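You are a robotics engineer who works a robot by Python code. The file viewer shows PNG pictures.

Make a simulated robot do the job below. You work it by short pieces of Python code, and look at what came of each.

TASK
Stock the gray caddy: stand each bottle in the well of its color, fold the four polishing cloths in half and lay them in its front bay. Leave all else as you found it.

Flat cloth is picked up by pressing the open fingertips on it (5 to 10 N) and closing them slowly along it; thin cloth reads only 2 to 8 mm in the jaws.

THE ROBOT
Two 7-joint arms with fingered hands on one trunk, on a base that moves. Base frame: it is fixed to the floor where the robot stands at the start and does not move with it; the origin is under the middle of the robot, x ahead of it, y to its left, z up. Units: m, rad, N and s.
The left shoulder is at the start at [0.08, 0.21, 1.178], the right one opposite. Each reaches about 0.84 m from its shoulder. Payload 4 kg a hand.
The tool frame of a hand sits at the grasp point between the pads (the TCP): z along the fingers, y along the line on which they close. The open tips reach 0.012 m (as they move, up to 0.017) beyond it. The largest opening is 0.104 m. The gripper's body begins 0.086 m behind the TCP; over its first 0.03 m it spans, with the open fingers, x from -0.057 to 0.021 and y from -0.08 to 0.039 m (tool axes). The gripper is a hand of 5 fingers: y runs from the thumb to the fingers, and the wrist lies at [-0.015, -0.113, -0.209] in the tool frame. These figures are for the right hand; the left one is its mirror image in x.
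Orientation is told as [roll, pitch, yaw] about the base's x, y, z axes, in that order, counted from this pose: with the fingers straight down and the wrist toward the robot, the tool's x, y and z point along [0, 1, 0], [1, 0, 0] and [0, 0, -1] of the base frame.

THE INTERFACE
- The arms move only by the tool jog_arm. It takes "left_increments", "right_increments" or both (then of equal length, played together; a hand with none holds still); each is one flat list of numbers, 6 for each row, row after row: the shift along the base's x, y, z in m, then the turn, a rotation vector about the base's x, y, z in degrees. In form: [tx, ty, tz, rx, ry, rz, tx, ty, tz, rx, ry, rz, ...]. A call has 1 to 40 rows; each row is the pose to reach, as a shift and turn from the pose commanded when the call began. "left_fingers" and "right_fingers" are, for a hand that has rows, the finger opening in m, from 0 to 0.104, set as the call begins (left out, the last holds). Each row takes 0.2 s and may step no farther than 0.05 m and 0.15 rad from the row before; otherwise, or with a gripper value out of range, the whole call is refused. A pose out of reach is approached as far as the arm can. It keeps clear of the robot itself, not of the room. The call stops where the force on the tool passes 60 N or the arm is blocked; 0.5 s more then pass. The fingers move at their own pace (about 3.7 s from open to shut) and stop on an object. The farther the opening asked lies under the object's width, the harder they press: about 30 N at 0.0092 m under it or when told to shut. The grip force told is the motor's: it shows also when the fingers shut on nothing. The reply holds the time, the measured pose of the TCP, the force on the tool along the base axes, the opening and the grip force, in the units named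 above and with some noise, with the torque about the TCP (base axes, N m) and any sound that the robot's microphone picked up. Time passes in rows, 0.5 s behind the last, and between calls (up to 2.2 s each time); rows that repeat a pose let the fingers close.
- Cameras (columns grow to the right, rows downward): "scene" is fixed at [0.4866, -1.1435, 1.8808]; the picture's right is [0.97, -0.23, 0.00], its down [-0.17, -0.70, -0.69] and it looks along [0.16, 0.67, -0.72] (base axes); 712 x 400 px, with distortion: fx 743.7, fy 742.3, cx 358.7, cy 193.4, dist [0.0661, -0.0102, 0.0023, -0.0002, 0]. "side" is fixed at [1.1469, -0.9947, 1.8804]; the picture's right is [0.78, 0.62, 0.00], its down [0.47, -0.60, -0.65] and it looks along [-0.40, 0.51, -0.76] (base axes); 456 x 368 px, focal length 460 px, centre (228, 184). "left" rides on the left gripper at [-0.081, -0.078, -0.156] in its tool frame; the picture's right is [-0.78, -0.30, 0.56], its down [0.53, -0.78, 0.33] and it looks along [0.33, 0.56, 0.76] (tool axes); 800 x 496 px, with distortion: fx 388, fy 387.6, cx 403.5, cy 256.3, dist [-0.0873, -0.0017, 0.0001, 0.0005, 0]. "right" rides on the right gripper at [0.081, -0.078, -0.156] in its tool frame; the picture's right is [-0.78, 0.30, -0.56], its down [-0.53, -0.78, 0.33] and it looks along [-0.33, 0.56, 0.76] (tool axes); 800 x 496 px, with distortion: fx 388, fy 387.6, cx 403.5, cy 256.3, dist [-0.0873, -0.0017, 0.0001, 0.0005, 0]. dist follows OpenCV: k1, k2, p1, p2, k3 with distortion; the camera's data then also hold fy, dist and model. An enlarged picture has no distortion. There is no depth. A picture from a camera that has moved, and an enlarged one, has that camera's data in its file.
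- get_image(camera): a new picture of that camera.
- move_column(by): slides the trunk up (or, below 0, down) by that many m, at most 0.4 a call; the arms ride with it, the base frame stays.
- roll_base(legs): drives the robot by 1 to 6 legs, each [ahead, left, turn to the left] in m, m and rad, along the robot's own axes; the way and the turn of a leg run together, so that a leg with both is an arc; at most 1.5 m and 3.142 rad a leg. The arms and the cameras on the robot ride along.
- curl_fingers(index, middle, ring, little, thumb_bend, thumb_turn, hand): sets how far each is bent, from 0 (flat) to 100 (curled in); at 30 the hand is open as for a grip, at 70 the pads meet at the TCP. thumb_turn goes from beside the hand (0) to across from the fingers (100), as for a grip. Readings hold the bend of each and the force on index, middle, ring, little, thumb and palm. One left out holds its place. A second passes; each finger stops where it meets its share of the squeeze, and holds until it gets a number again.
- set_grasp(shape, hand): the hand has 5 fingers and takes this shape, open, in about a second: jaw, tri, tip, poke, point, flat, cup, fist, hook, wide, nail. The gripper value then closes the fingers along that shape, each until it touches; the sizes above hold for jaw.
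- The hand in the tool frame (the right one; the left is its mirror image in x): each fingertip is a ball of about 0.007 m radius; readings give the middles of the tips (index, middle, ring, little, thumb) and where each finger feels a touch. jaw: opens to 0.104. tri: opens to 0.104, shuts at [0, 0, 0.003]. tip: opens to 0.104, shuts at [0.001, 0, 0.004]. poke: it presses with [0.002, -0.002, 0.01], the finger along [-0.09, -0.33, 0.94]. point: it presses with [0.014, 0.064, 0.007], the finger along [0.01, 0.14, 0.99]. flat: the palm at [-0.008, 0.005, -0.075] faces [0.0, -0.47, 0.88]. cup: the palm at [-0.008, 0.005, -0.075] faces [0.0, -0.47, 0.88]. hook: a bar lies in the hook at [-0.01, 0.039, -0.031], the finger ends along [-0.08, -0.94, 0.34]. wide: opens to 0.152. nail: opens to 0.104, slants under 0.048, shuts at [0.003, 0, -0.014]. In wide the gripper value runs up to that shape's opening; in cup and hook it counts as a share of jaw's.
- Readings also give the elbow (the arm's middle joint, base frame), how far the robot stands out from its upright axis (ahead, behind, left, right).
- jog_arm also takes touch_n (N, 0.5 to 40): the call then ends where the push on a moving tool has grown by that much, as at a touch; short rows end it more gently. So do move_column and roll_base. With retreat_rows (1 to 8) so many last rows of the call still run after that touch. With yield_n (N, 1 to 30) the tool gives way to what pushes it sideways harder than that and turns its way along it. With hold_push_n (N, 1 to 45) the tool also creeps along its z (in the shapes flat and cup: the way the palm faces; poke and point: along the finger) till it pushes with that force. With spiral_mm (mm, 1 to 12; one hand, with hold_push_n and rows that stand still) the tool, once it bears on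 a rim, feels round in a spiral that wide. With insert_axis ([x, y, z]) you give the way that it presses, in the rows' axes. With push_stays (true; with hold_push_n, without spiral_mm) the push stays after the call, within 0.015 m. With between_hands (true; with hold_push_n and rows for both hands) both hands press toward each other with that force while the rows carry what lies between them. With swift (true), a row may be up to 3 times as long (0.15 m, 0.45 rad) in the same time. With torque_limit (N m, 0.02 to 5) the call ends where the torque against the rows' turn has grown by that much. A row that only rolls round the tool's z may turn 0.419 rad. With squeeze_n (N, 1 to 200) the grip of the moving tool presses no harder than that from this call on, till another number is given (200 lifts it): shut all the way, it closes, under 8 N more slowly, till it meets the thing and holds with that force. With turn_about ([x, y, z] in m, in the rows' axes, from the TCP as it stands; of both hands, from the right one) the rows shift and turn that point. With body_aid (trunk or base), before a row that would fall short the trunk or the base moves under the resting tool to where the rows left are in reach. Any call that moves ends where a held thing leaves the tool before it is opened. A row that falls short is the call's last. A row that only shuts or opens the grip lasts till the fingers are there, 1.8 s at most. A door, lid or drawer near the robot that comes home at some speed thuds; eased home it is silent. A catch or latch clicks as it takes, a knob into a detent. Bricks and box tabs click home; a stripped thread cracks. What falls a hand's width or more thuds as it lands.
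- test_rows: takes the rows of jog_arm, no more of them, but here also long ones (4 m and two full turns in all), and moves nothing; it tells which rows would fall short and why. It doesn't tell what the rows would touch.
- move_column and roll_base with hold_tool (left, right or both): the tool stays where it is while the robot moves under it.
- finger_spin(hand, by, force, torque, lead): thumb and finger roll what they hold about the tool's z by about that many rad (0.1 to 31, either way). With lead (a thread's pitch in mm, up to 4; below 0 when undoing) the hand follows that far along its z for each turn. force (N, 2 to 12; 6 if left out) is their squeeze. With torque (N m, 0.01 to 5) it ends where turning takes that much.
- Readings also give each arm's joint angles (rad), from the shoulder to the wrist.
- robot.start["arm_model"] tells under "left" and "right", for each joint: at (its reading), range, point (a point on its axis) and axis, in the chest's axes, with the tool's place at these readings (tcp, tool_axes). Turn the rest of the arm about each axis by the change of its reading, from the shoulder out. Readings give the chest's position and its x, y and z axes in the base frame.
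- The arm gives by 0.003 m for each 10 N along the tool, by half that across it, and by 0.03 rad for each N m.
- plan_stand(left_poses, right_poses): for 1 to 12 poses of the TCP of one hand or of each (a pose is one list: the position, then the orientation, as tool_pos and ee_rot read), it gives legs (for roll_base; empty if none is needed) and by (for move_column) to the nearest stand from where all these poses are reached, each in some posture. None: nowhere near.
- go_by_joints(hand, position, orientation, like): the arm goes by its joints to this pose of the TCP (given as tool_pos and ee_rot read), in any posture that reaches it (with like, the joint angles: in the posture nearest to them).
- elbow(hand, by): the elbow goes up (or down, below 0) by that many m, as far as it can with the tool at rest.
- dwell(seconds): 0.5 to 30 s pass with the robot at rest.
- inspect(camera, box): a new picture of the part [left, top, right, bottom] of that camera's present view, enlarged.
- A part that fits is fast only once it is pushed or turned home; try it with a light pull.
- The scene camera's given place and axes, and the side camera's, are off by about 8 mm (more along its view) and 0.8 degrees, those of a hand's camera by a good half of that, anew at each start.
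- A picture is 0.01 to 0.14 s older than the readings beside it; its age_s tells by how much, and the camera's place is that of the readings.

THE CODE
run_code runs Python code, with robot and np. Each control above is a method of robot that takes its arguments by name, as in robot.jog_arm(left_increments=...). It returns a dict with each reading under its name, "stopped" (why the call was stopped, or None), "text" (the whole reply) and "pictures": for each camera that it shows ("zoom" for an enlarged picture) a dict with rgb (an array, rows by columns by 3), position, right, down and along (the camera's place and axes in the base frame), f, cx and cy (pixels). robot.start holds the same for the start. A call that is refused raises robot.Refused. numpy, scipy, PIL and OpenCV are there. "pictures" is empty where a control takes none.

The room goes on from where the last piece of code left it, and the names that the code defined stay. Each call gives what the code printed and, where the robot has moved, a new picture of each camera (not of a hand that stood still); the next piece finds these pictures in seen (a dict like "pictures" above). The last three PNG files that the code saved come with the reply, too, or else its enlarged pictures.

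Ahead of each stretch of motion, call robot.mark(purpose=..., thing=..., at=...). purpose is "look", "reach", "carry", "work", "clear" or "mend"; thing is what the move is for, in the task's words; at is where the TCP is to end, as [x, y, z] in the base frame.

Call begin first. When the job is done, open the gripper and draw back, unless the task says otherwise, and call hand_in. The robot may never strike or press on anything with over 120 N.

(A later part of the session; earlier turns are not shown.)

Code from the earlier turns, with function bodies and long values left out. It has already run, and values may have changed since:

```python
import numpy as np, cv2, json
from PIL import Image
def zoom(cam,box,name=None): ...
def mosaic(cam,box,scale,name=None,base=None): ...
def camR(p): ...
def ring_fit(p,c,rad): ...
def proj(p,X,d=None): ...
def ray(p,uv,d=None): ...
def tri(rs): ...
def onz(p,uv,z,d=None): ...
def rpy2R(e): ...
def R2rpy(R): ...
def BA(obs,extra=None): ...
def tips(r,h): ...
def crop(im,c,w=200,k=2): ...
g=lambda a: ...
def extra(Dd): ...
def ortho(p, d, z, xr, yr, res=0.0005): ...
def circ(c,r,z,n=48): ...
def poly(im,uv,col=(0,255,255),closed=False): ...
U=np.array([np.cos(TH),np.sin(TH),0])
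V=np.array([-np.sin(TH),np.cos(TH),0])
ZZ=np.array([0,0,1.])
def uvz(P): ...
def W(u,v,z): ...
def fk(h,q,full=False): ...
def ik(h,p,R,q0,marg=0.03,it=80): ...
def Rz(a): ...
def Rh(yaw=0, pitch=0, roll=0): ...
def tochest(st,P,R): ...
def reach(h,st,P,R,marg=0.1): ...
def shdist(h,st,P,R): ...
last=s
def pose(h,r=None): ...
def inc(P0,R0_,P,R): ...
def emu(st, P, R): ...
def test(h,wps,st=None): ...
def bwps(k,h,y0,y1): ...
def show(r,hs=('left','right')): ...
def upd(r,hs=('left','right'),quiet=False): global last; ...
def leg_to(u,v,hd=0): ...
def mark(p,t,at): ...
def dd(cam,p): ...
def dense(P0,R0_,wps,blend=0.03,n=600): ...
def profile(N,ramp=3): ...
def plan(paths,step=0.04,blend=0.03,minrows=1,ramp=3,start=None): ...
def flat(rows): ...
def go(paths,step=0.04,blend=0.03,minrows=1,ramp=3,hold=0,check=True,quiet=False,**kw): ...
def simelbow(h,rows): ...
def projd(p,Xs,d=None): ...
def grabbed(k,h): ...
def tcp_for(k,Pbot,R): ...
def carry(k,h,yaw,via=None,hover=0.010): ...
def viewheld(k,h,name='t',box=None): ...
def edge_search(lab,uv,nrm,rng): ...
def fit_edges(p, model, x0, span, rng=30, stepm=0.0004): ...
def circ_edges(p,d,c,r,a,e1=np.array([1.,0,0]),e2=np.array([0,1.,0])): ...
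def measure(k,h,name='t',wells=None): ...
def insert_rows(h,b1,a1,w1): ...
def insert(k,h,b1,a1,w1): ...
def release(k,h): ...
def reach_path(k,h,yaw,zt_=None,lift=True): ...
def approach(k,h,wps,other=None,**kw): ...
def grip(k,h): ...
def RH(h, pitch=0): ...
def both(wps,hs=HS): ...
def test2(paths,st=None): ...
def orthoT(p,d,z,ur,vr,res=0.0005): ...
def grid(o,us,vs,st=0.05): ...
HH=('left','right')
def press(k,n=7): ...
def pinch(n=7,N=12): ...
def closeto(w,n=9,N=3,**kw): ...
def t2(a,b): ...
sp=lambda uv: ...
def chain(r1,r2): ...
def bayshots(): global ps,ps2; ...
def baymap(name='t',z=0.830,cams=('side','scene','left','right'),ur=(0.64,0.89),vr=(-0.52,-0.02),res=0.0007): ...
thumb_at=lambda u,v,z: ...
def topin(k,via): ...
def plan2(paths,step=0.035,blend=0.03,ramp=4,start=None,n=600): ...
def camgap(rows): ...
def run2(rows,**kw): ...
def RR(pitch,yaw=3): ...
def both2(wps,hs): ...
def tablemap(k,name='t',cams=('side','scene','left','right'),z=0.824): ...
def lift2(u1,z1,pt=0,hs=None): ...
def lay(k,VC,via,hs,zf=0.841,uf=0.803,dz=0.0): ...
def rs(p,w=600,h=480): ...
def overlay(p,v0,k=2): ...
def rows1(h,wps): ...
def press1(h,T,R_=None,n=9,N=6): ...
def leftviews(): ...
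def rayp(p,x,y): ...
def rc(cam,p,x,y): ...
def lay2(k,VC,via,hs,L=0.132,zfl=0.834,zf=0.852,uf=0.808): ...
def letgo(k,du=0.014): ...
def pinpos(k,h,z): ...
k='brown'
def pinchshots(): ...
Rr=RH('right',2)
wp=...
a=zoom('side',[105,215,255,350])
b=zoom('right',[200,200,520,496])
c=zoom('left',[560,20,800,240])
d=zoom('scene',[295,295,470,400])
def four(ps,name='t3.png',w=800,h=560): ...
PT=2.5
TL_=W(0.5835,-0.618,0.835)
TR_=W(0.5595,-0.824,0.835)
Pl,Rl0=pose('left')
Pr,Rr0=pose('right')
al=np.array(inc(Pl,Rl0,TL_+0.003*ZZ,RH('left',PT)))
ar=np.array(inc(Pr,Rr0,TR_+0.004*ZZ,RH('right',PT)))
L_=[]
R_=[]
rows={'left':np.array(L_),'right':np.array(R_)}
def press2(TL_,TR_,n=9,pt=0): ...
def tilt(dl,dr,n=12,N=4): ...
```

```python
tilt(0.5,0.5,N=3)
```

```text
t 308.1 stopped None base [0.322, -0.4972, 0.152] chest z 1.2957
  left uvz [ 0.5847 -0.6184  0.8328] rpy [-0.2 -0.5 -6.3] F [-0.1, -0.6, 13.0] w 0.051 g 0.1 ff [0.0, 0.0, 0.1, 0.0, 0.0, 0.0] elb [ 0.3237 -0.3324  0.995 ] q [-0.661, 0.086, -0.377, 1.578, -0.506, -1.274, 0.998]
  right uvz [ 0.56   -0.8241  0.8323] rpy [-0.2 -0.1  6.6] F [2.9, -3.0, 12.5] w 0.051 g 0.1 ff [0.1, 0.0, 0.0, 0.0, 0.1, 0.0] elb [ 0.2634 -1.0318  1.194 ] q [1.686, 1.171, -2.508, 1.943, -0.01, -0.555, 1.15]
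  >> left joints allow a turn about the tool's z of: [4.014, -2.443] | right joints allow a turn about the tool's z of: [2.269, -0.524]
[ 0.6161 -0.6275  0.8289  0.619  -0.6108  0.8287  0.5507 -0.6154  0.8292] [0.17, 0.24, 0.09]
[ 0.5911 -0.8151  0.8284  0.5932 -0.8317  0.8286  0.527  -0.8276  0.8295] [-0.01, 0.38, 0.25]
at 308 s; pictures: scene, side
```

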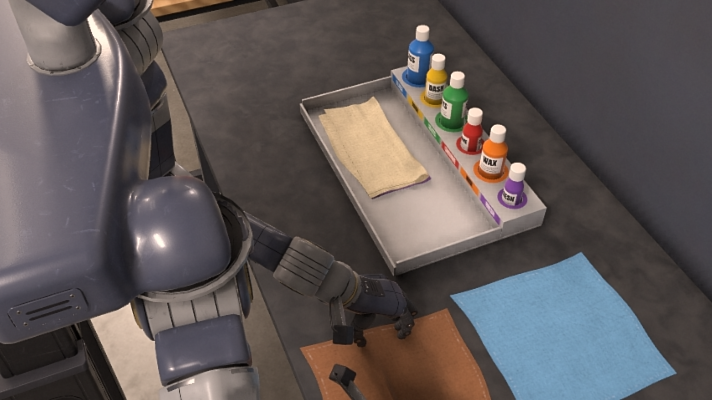

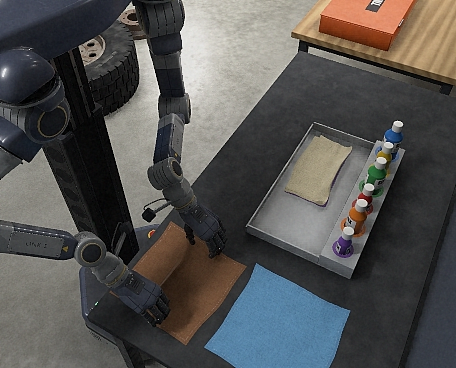

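```python
mark('work','brown polishing cloth',pose('right')[0])
def shut(dl=-0.4,dr=-0.4,n=11,N=10):
    rows={h:np.array([np.r_[0,0,0,V*d*min(1,(i+1)/6)] for i in range(N)]) for h,d in(('left',dl),('right',dr))}
    upd(robot.jog_arm(**flat(rows),left_fingers=0.0,right_fingers=0.0,hold_push_n=n,squeeze_n=25))
    for h in HH: print(last[h+'_fingertips'],last[h+'_moment'])
shut(-0.4,-0.7)
pinchshots();tablemap(k)
```

```text
t 311.0 stopped stopped in row 10 (right hand): the held thing left the tool; the commanded pose is now the measured one base [0.3219, -0.4971, 0.152] chest z 1.2952
  left uvz [ 0.5841 -0.6207  0.8313] rpy [-0.5 -1.1 -6.2] F [1.4, -1.1, 0.3] w 0.0014 g 24.5 ff [0.1, 0.0, 0.1, 0.1, 0.0, 0.1] elb [ 0.3229 -0.3313  0.995 ] q [-0.667, 0.08, -0.38, 1.576, -0.518, -1.264, 1.018]
  right uvz [ 0.563  -0.8224  0.832 ] rpy [ 0.4 -1.9  6.4] F [0.4, -0.1, 3.9] w 0.0 g 0.0 ff [0.0, 0.1, 0.1, 0.0, 0.1, 0.0] elb [ 0.2529 -1.0281  1.187 ] q [1.726, 1.148, -2.513, 1.939, -0.054, -0.529, 1.15]
  >> left joints allow a turn about the tool's z of: [4.014, -2.443] | right joints allow a turn about the tool's z of: [2.269, -0.524] | stopped in row 10 (right hand): the held thing left the tool; the commanded pose is now the measured one
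[[-0.0072, -0.0005, 0.0034], [0.0117, 0.0077, 0.0011], [0.0283, 0.0009, 0.0008], [0.043, 0.0022, -0.012], [0.0035, -0.0056, -0.0001]] [-0.01, -0.05, -0.02]
[[0.0064, 0.0045, 0.0039], [-0.0116, 0.0083, 0.0034], [-0.0279, 0.0006, -0.0003], [-0.0415, 0.0027, -0.0123], [-0.0035, 0.0011, -0.0006]] [0.15, 0.1, 0.05]
at 313 s; pictures: scene, right, left, side, t2.png, t.png
```

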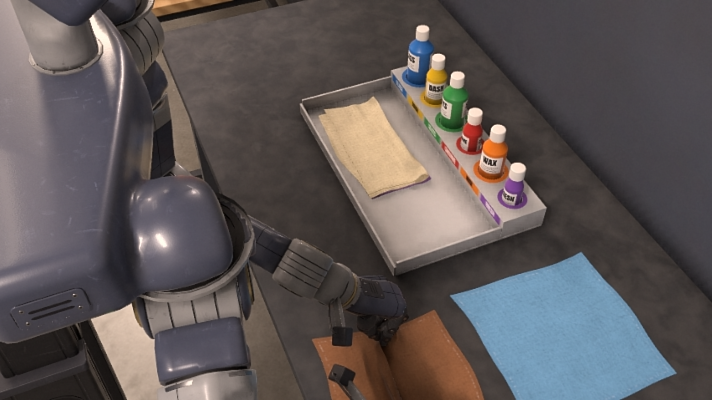

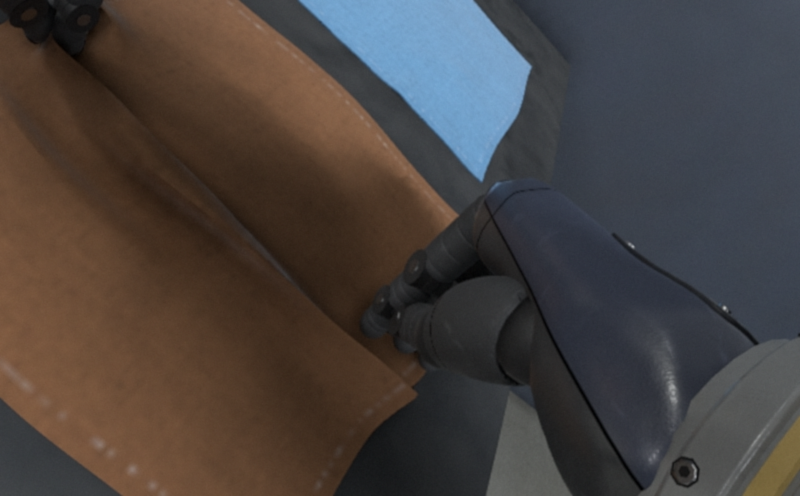

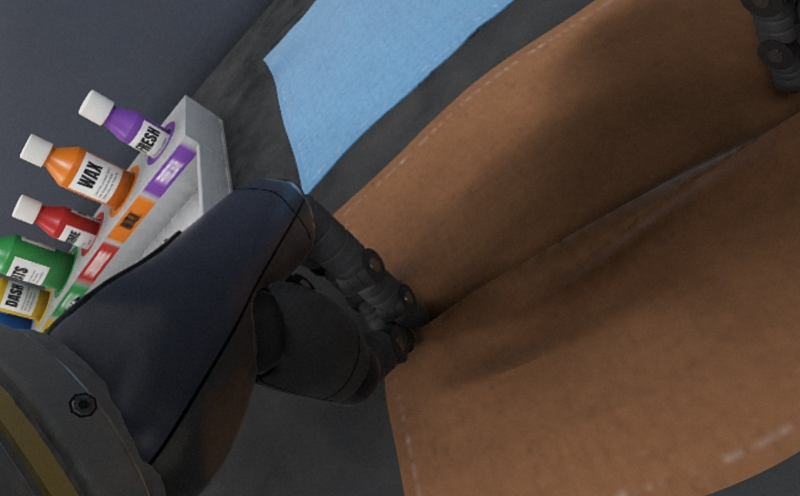

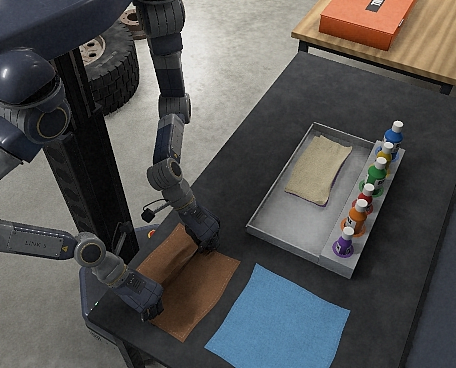

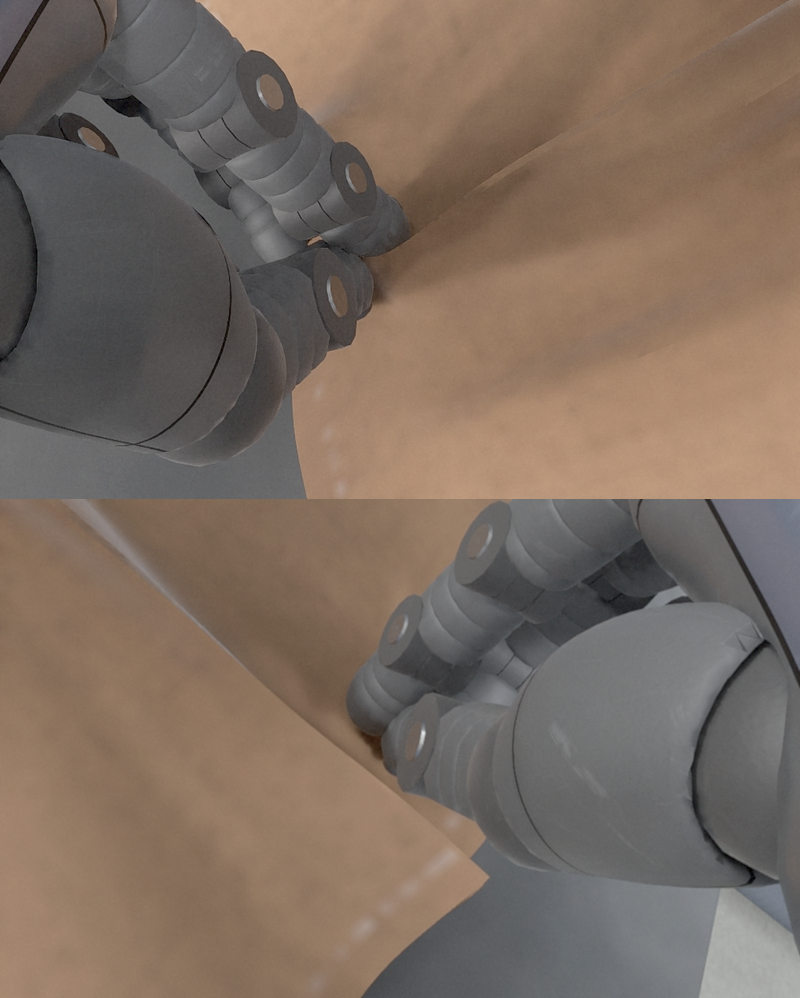

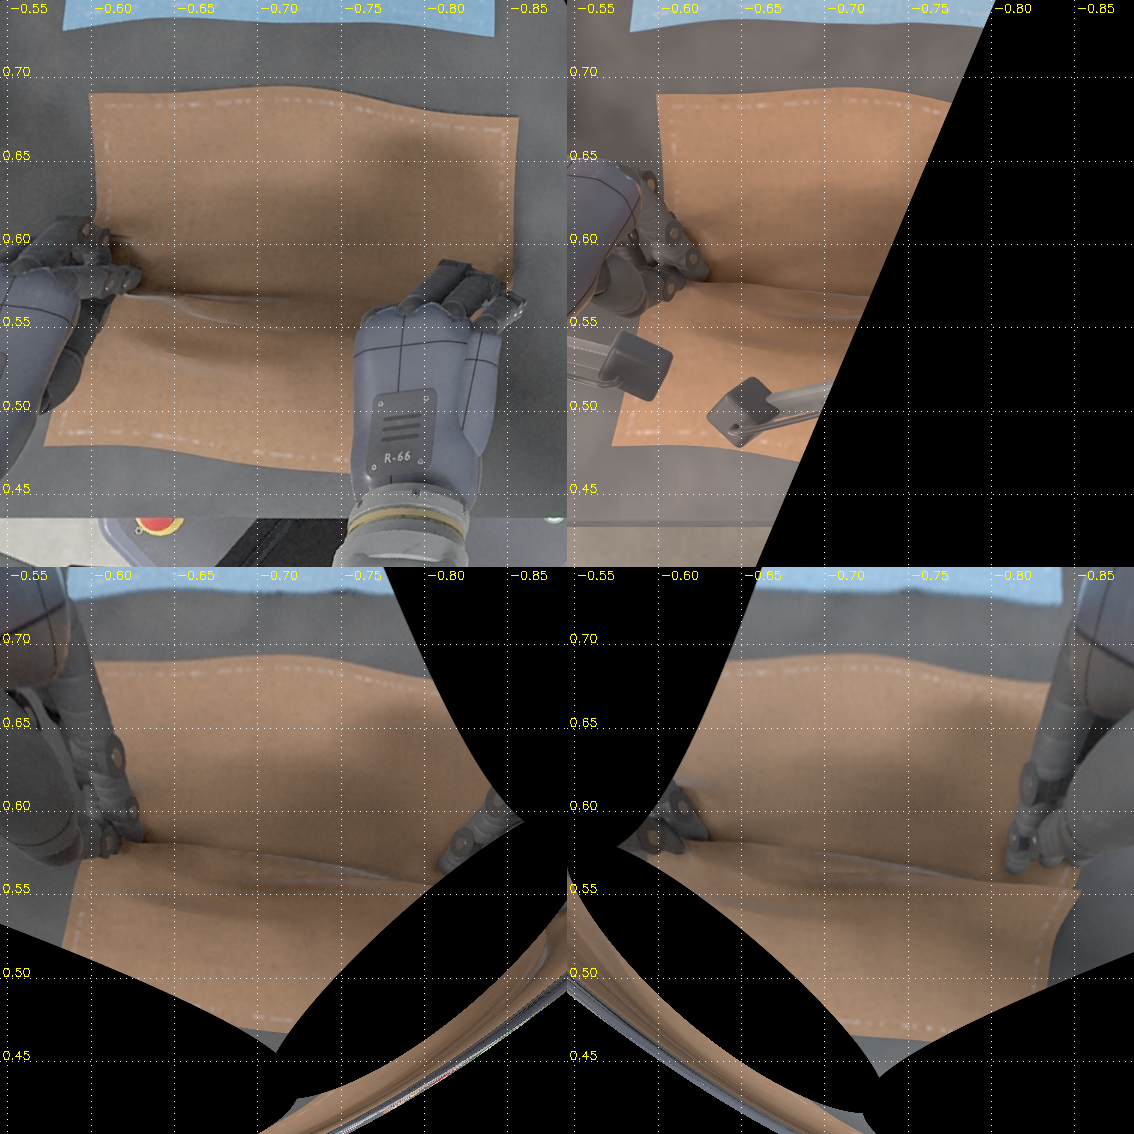

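```python
mark('mend','brown polishing cloth',pose('right')[0]+0.04*U)
upd(robot.jog_arm(right_increments=[float(x) for a in (0,0,0,0.002,0.006,0.011,0.016,0.021,0.026,0.031,0.036,0.040,0.042) for x in np.r_[a*U,0,0,0]],hold_push_n=11),('right',))
print(last['right_fingertips'])
tablemap(k)
def rightviews():
    a=zoom('side',[105,215,255,350]);b=zoom('right',[200,230,520,496]);c=zoom('left',[560,20,800,240])
    four([a,b,c,zoom('side',[120,280,200,345])])
rightviews()
```

```text
t 316.2 stopped None base [0.322, -0.4971, 0.152] chest z 1.2956
  right uvz [ 0.6027 -0.8205  0.8304] rpy [ 0.6 -1.7  6.6] F [-7.5, -0.7, 10.6] w 0.0 g 24.9 ff [0.0, 0.0, 0.0, 0.0, 0.1, 0.0] elb [ 0.2978 -1.0324  1.184 ] q [1.56, 1.14, -2.409, 1.854, 0.072, -0.541, 1.145]
  >> right joints allow a turn about the tool's z of: [1.92, -5.411]
[[0.0064, -0.0018, 0.0017], [-0.0102, -0.008, -0.001], [-0.0279, -0.0005, 0.0002], [-0.0426, 0.0002, -0.0127], [-0.0006, 0.0068, 0.001]]
at 316 s; pictures: scene, right, side, t.png, t3.png
```

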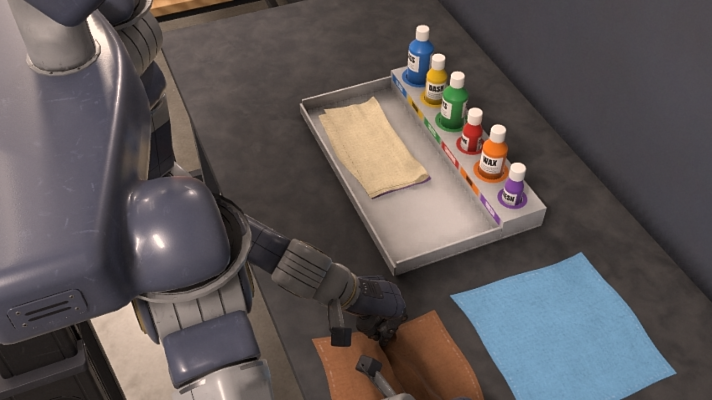

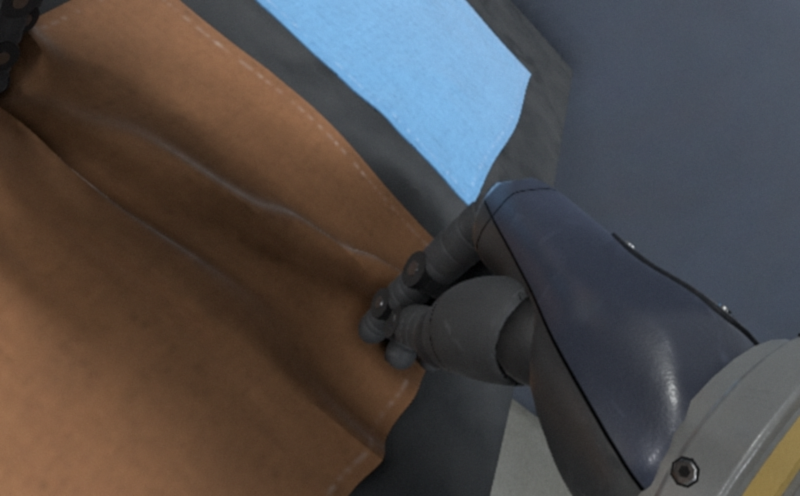

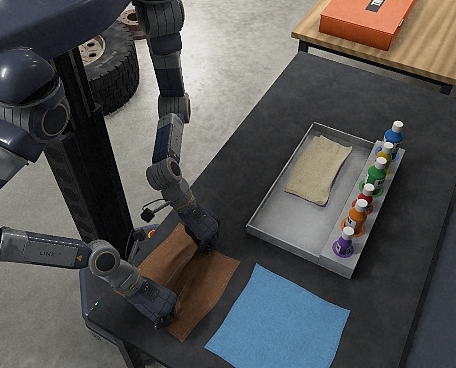

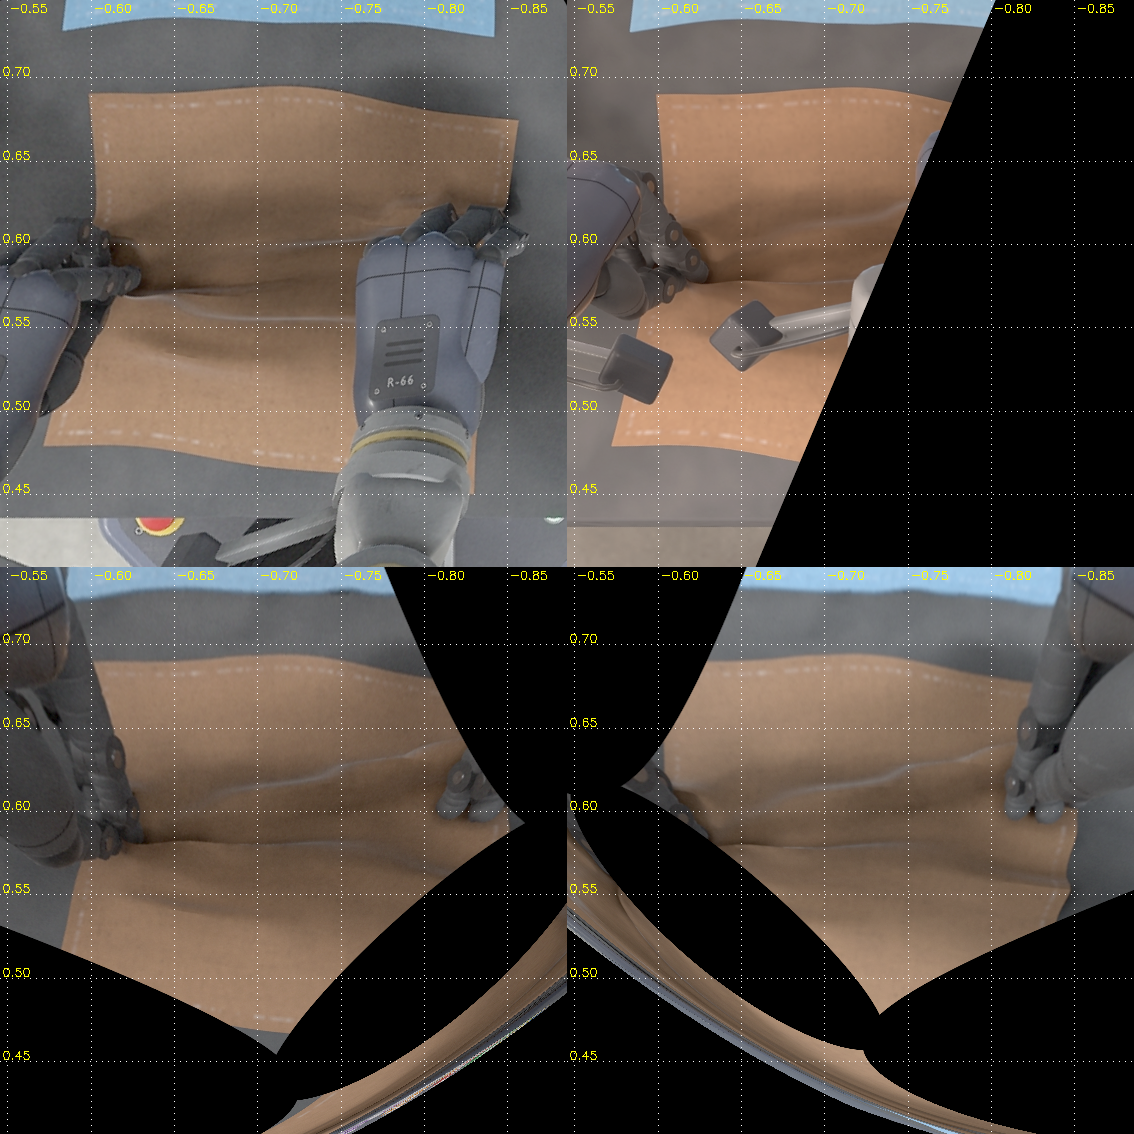

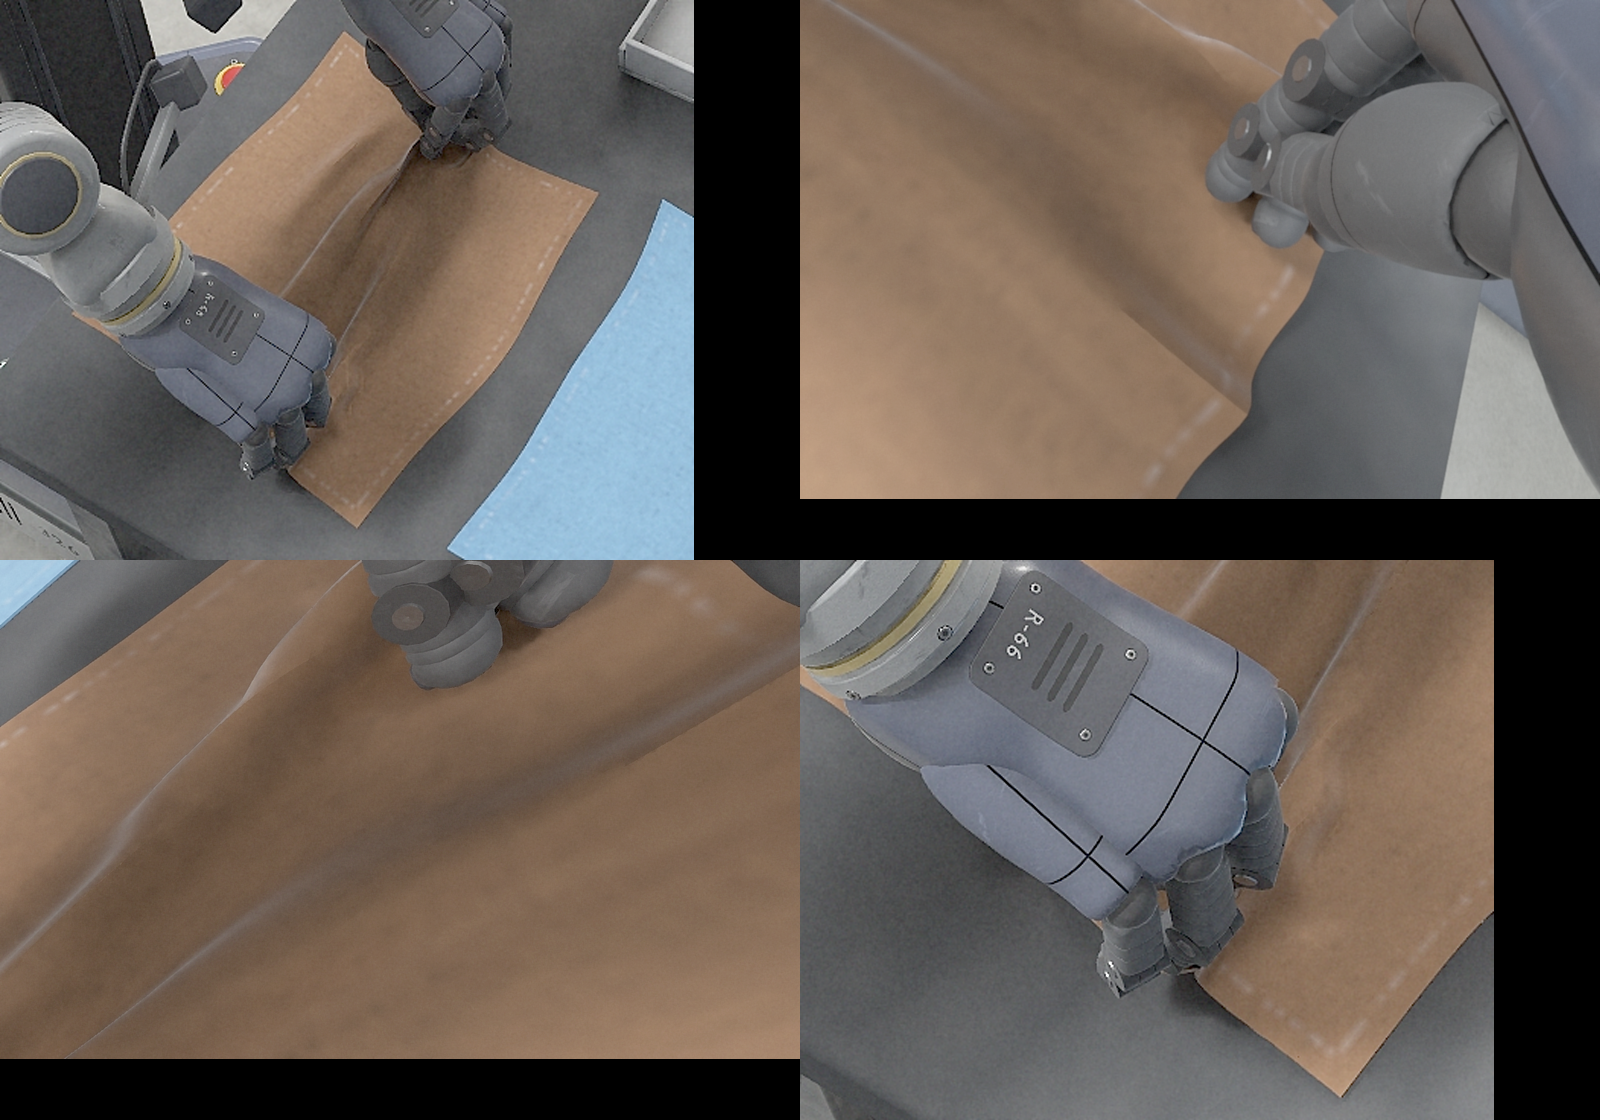

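```python
Rr=RH('right',0.6)
mark('mend','brown polishing cloth',W(0.5765,-0.822,0.833))
P,R=pose('right')
upd(robot.jog_arm(right_increments=rows1('right',[(W(0.604,-0.821,0.839),R),(W(0.603,-0.821,0.850),R)]),right_fingers=0.012),('right',))
wp=[(W(u,-0.822,z),Rr) for u,z in[(0.598,0.857),(0.590,0.858),(0.583,0.858),(0.578,0.856),(0.5765,0.852),(0.5765,0.847),(0.5765,0.842),(0.5765,0.838)]]
upd(robot.jog_arm(right_increments=rows1('right',wp),right_fingers=0.040),('right',))
press1('right',W(0.5765,-0.822,0.835),Rr,n=11)
tablemap(k);rightviews()
```

```text
t 317.1 stopped None base [0.3221, -0.4971, 0.152] chest z 1.2954
  right uvz [ 0.6055 -0.8234  0.8465] rpy [ 0.3 -1.7  6.3] F [2.1, 0.2, -2.9] w 0.004 g 0.1 ff [0.0, 0.0, 0.0, 0.0, 0.1, 0.0] elb [ 0.2991 -1.0366  1.196 ] q [1.555, 1.185, -2.388, 1.902, 0.108, -0.567, 1.141]
  >> right joints allow a turn about the tool's z of: [1.92, -5.411]
t 319.1 stopped None base [0.322, -0.4972, 0.152] chest z 1.2955
  right uvz [ 0.5767 -0.8222  0.8374] rpy [-0.2 -0.8  5.9] F [-0.1, 0.3, 0.2] w 0.0402 g 0.0 ff [0.0, 0.0, 0.0, 0.0, 0.1, 0.0] elb [ 0.2717 -1.0311  1.189 ] q [1.655, 1.155, -2.461, 1.937, 0.028, -0.583, 1.133]
  >> right joints allow a turn about the tool's z of: [2.094, -0.524]
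t 321.0 stopped None base [0.3219, -0.4972, 0.152] chest z 1.2956
  right uvz [ 0.5769 -0.8212  0.8321] rpy [ 0.1 -0.2  6. ] F [-1.6, -1.2, 11.9] w 0.0414 g 0.0 ff [0.0, 0.0, 0.1, 0.0, 0.0, 0.0] elb [ 0.2766 -1.0319  1.187 ] q [1.639, 1.148, -2.459, 1.916, 0.044, -0.574, 1.129]
  >> right joints allow a turn about the tool's z of: [2.094, -0.524]
[ 0.6023 -0.8119  0.8274  0.605  -0.8295  0.8274  0.5478 -0.825   0.8294]
at 321 s; pictures: scene, right, side, t.png, t3.png
```

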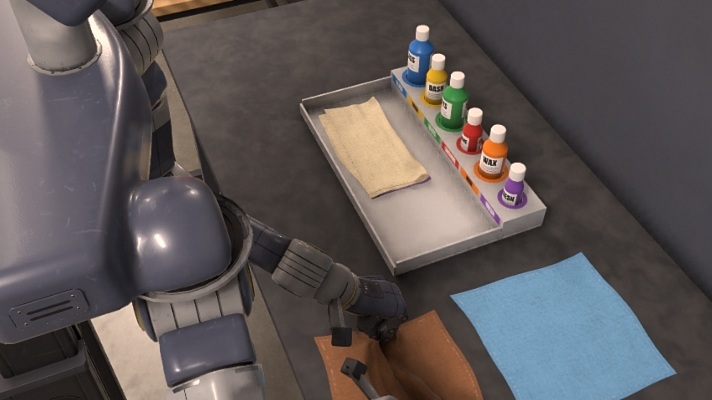

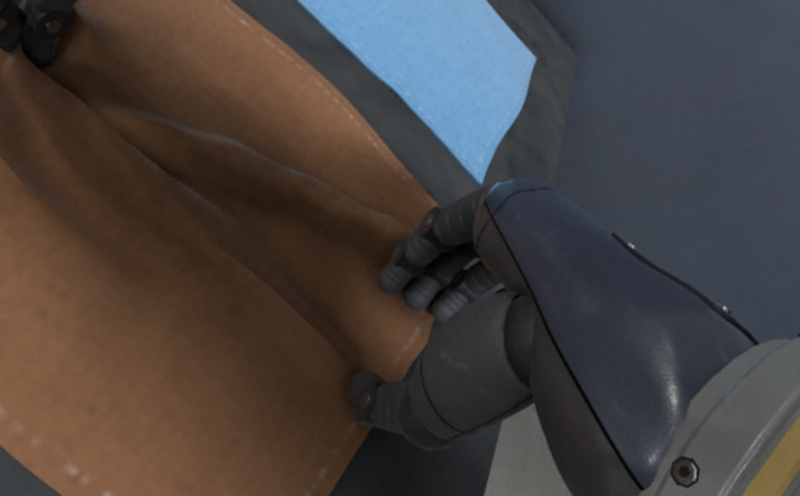

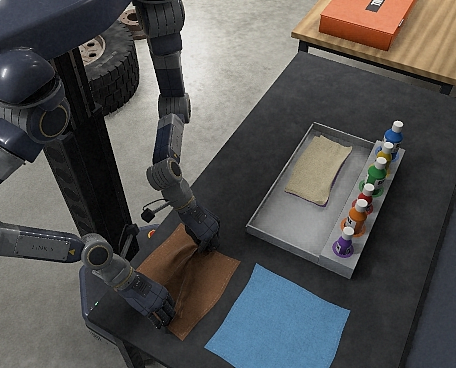

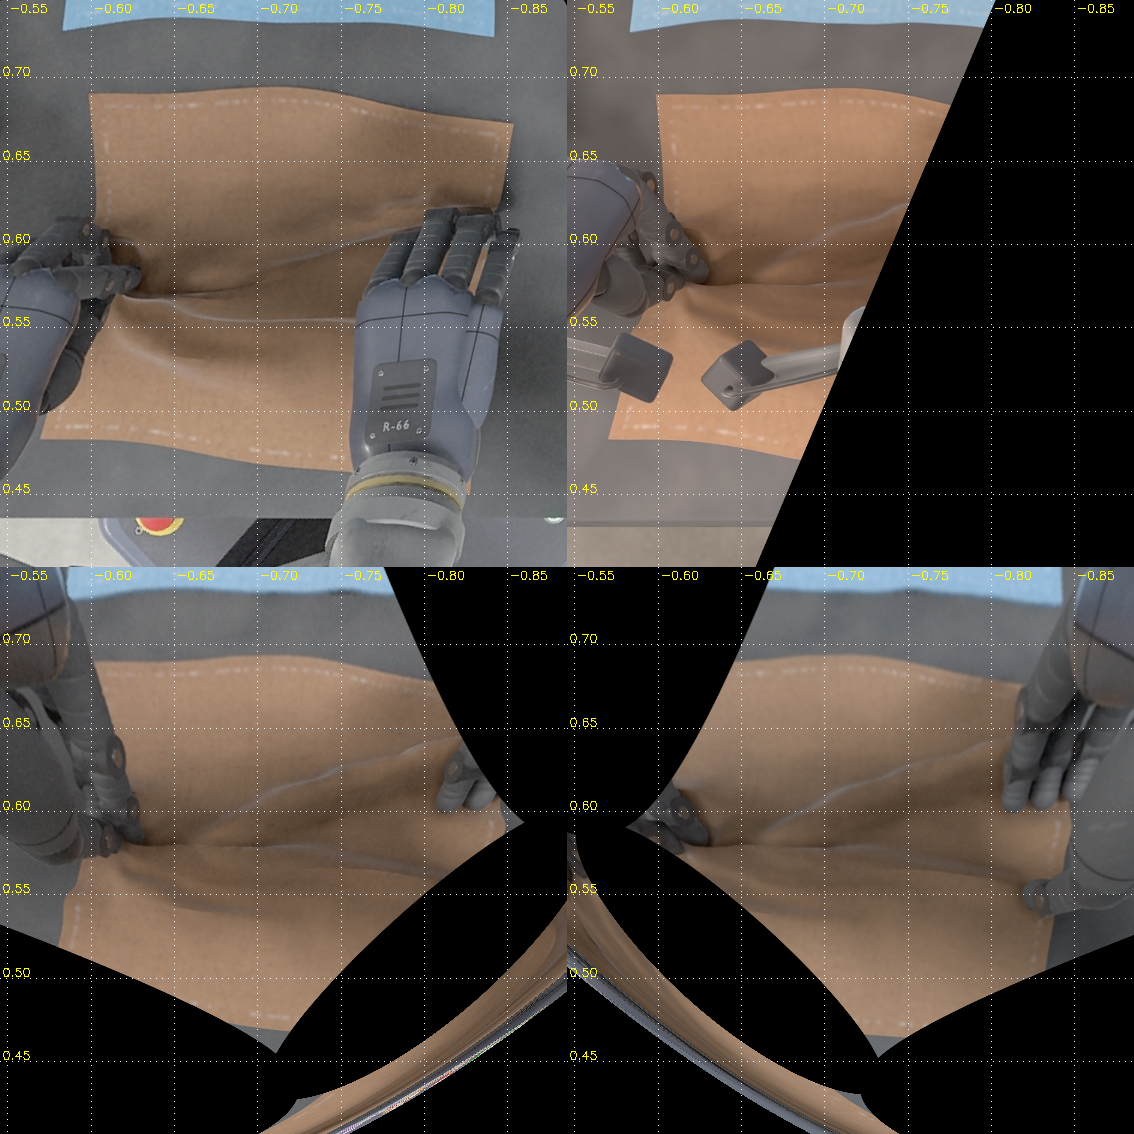

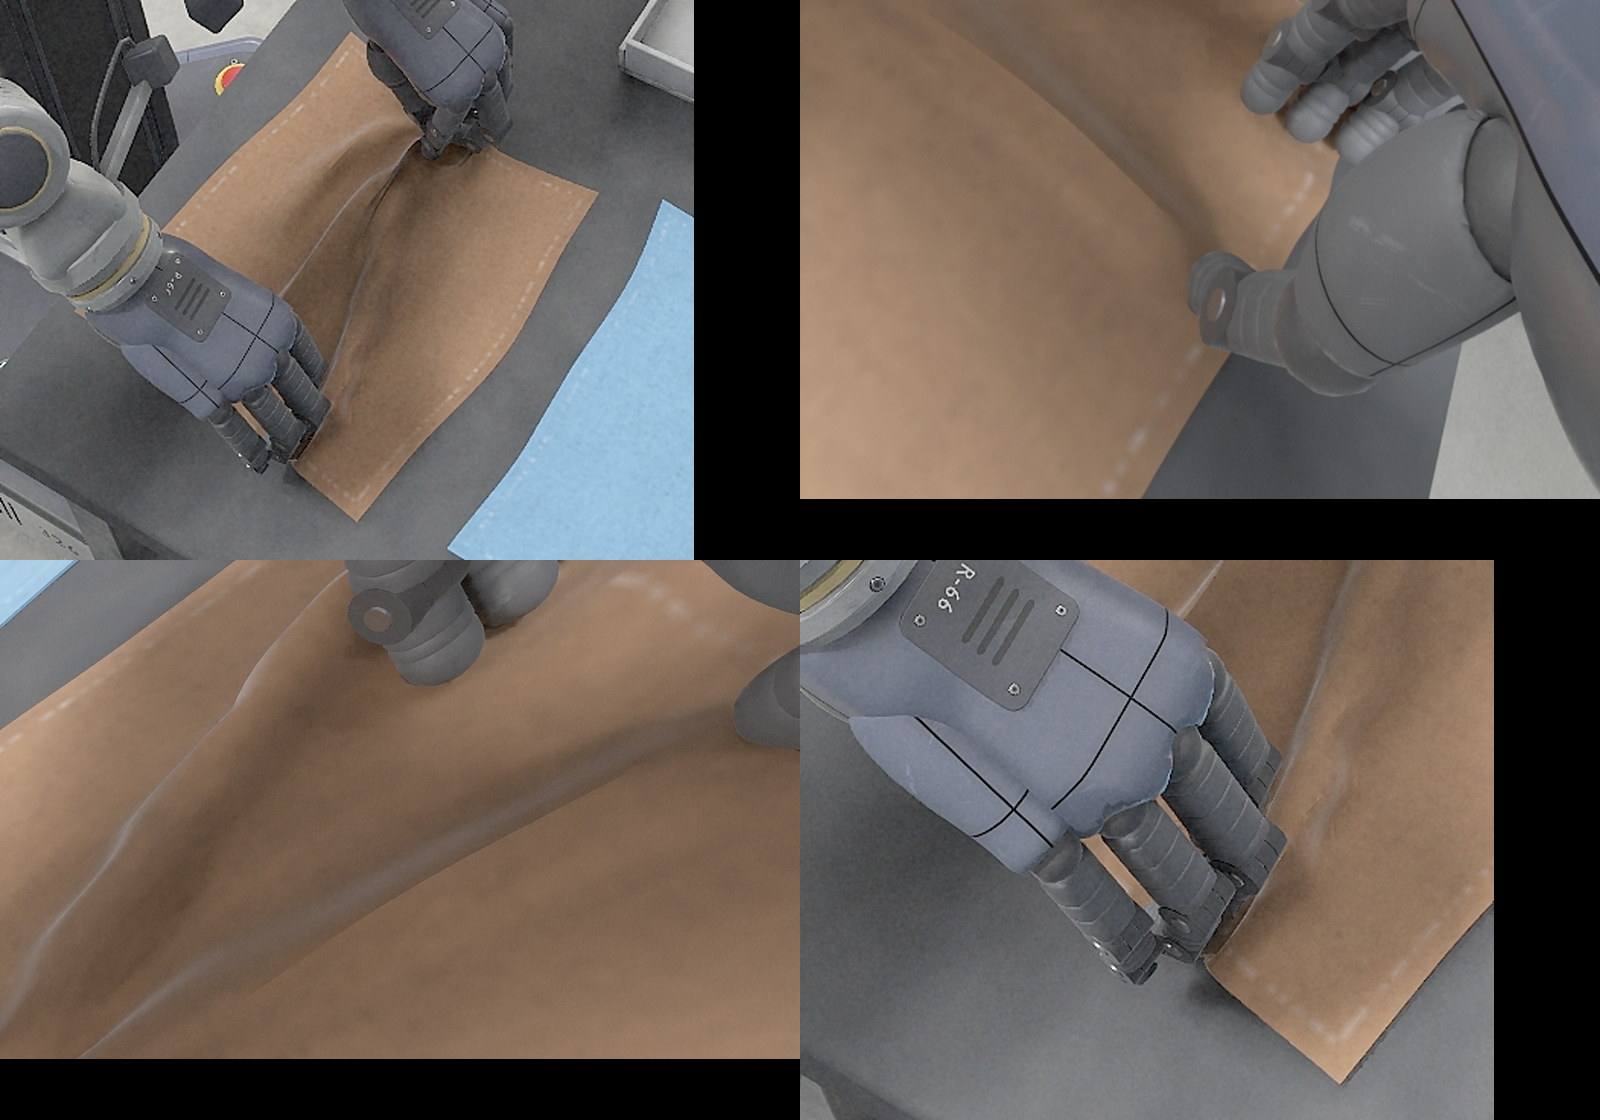

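```python
def backshut(hs,w0=0.041,n=11,dp=(-0.5,-0.9),frac=1.0):
    N=int(np.ceil(w0/0.0056));rows=[]
    for i in range(N+2):
        f=min(1,(i+1)/N);rows.append(np.r_[-U*w0/2*f*frac,V*(dp[0]*min(1,(i+1)/1.5)+(dp[1]-dp[0])*f)])
    kw={}
    for h in hs: kw[h+'_increments']=[float(x) for x in np.ravel(rows)];kw[h+'_fingers']=0.0
    upd(robot.jog_arm(**kw,hold_push_n=n,squeeze_n=25),hs)
    for h in hs: print(last[h+'_fingertips'])
backshut(('right',),0.039,frac=0.9)
tablemap(k);rightviews()
```

```text
t 323.3 stopped None base [0.322, -0.4972, 0.152] chest z 1.2956
  right uvz [ 0.5613 -0.8207  0.8322] rpy [-0.1 -1.9  6.2] F [4.3, -2.6, 16.9] w 0.0053 g 25.5 ff [1.1, 0.0, 0.0, 0.1, 0.1, 0.0] elb [ 0.2475 -1.0241  1.183 ] q [1.747, 1.131, -2.515, 1.946, -0.058, -0.545, 1.124]
  >> right joints allow a turn about the tool's z of: [2.269, -0.524]
[[0.0051, 0.009, 0.0043], [-0.0106, 0.0075, 0.0018], [-0.0286, 0.0049, 0.0001], [-0.0432, 0.0069, -0.0123], [0.0001, -0.0031, 0.0]]
at 323 s; pictures: scene, right, side, t.png, t3.png
```

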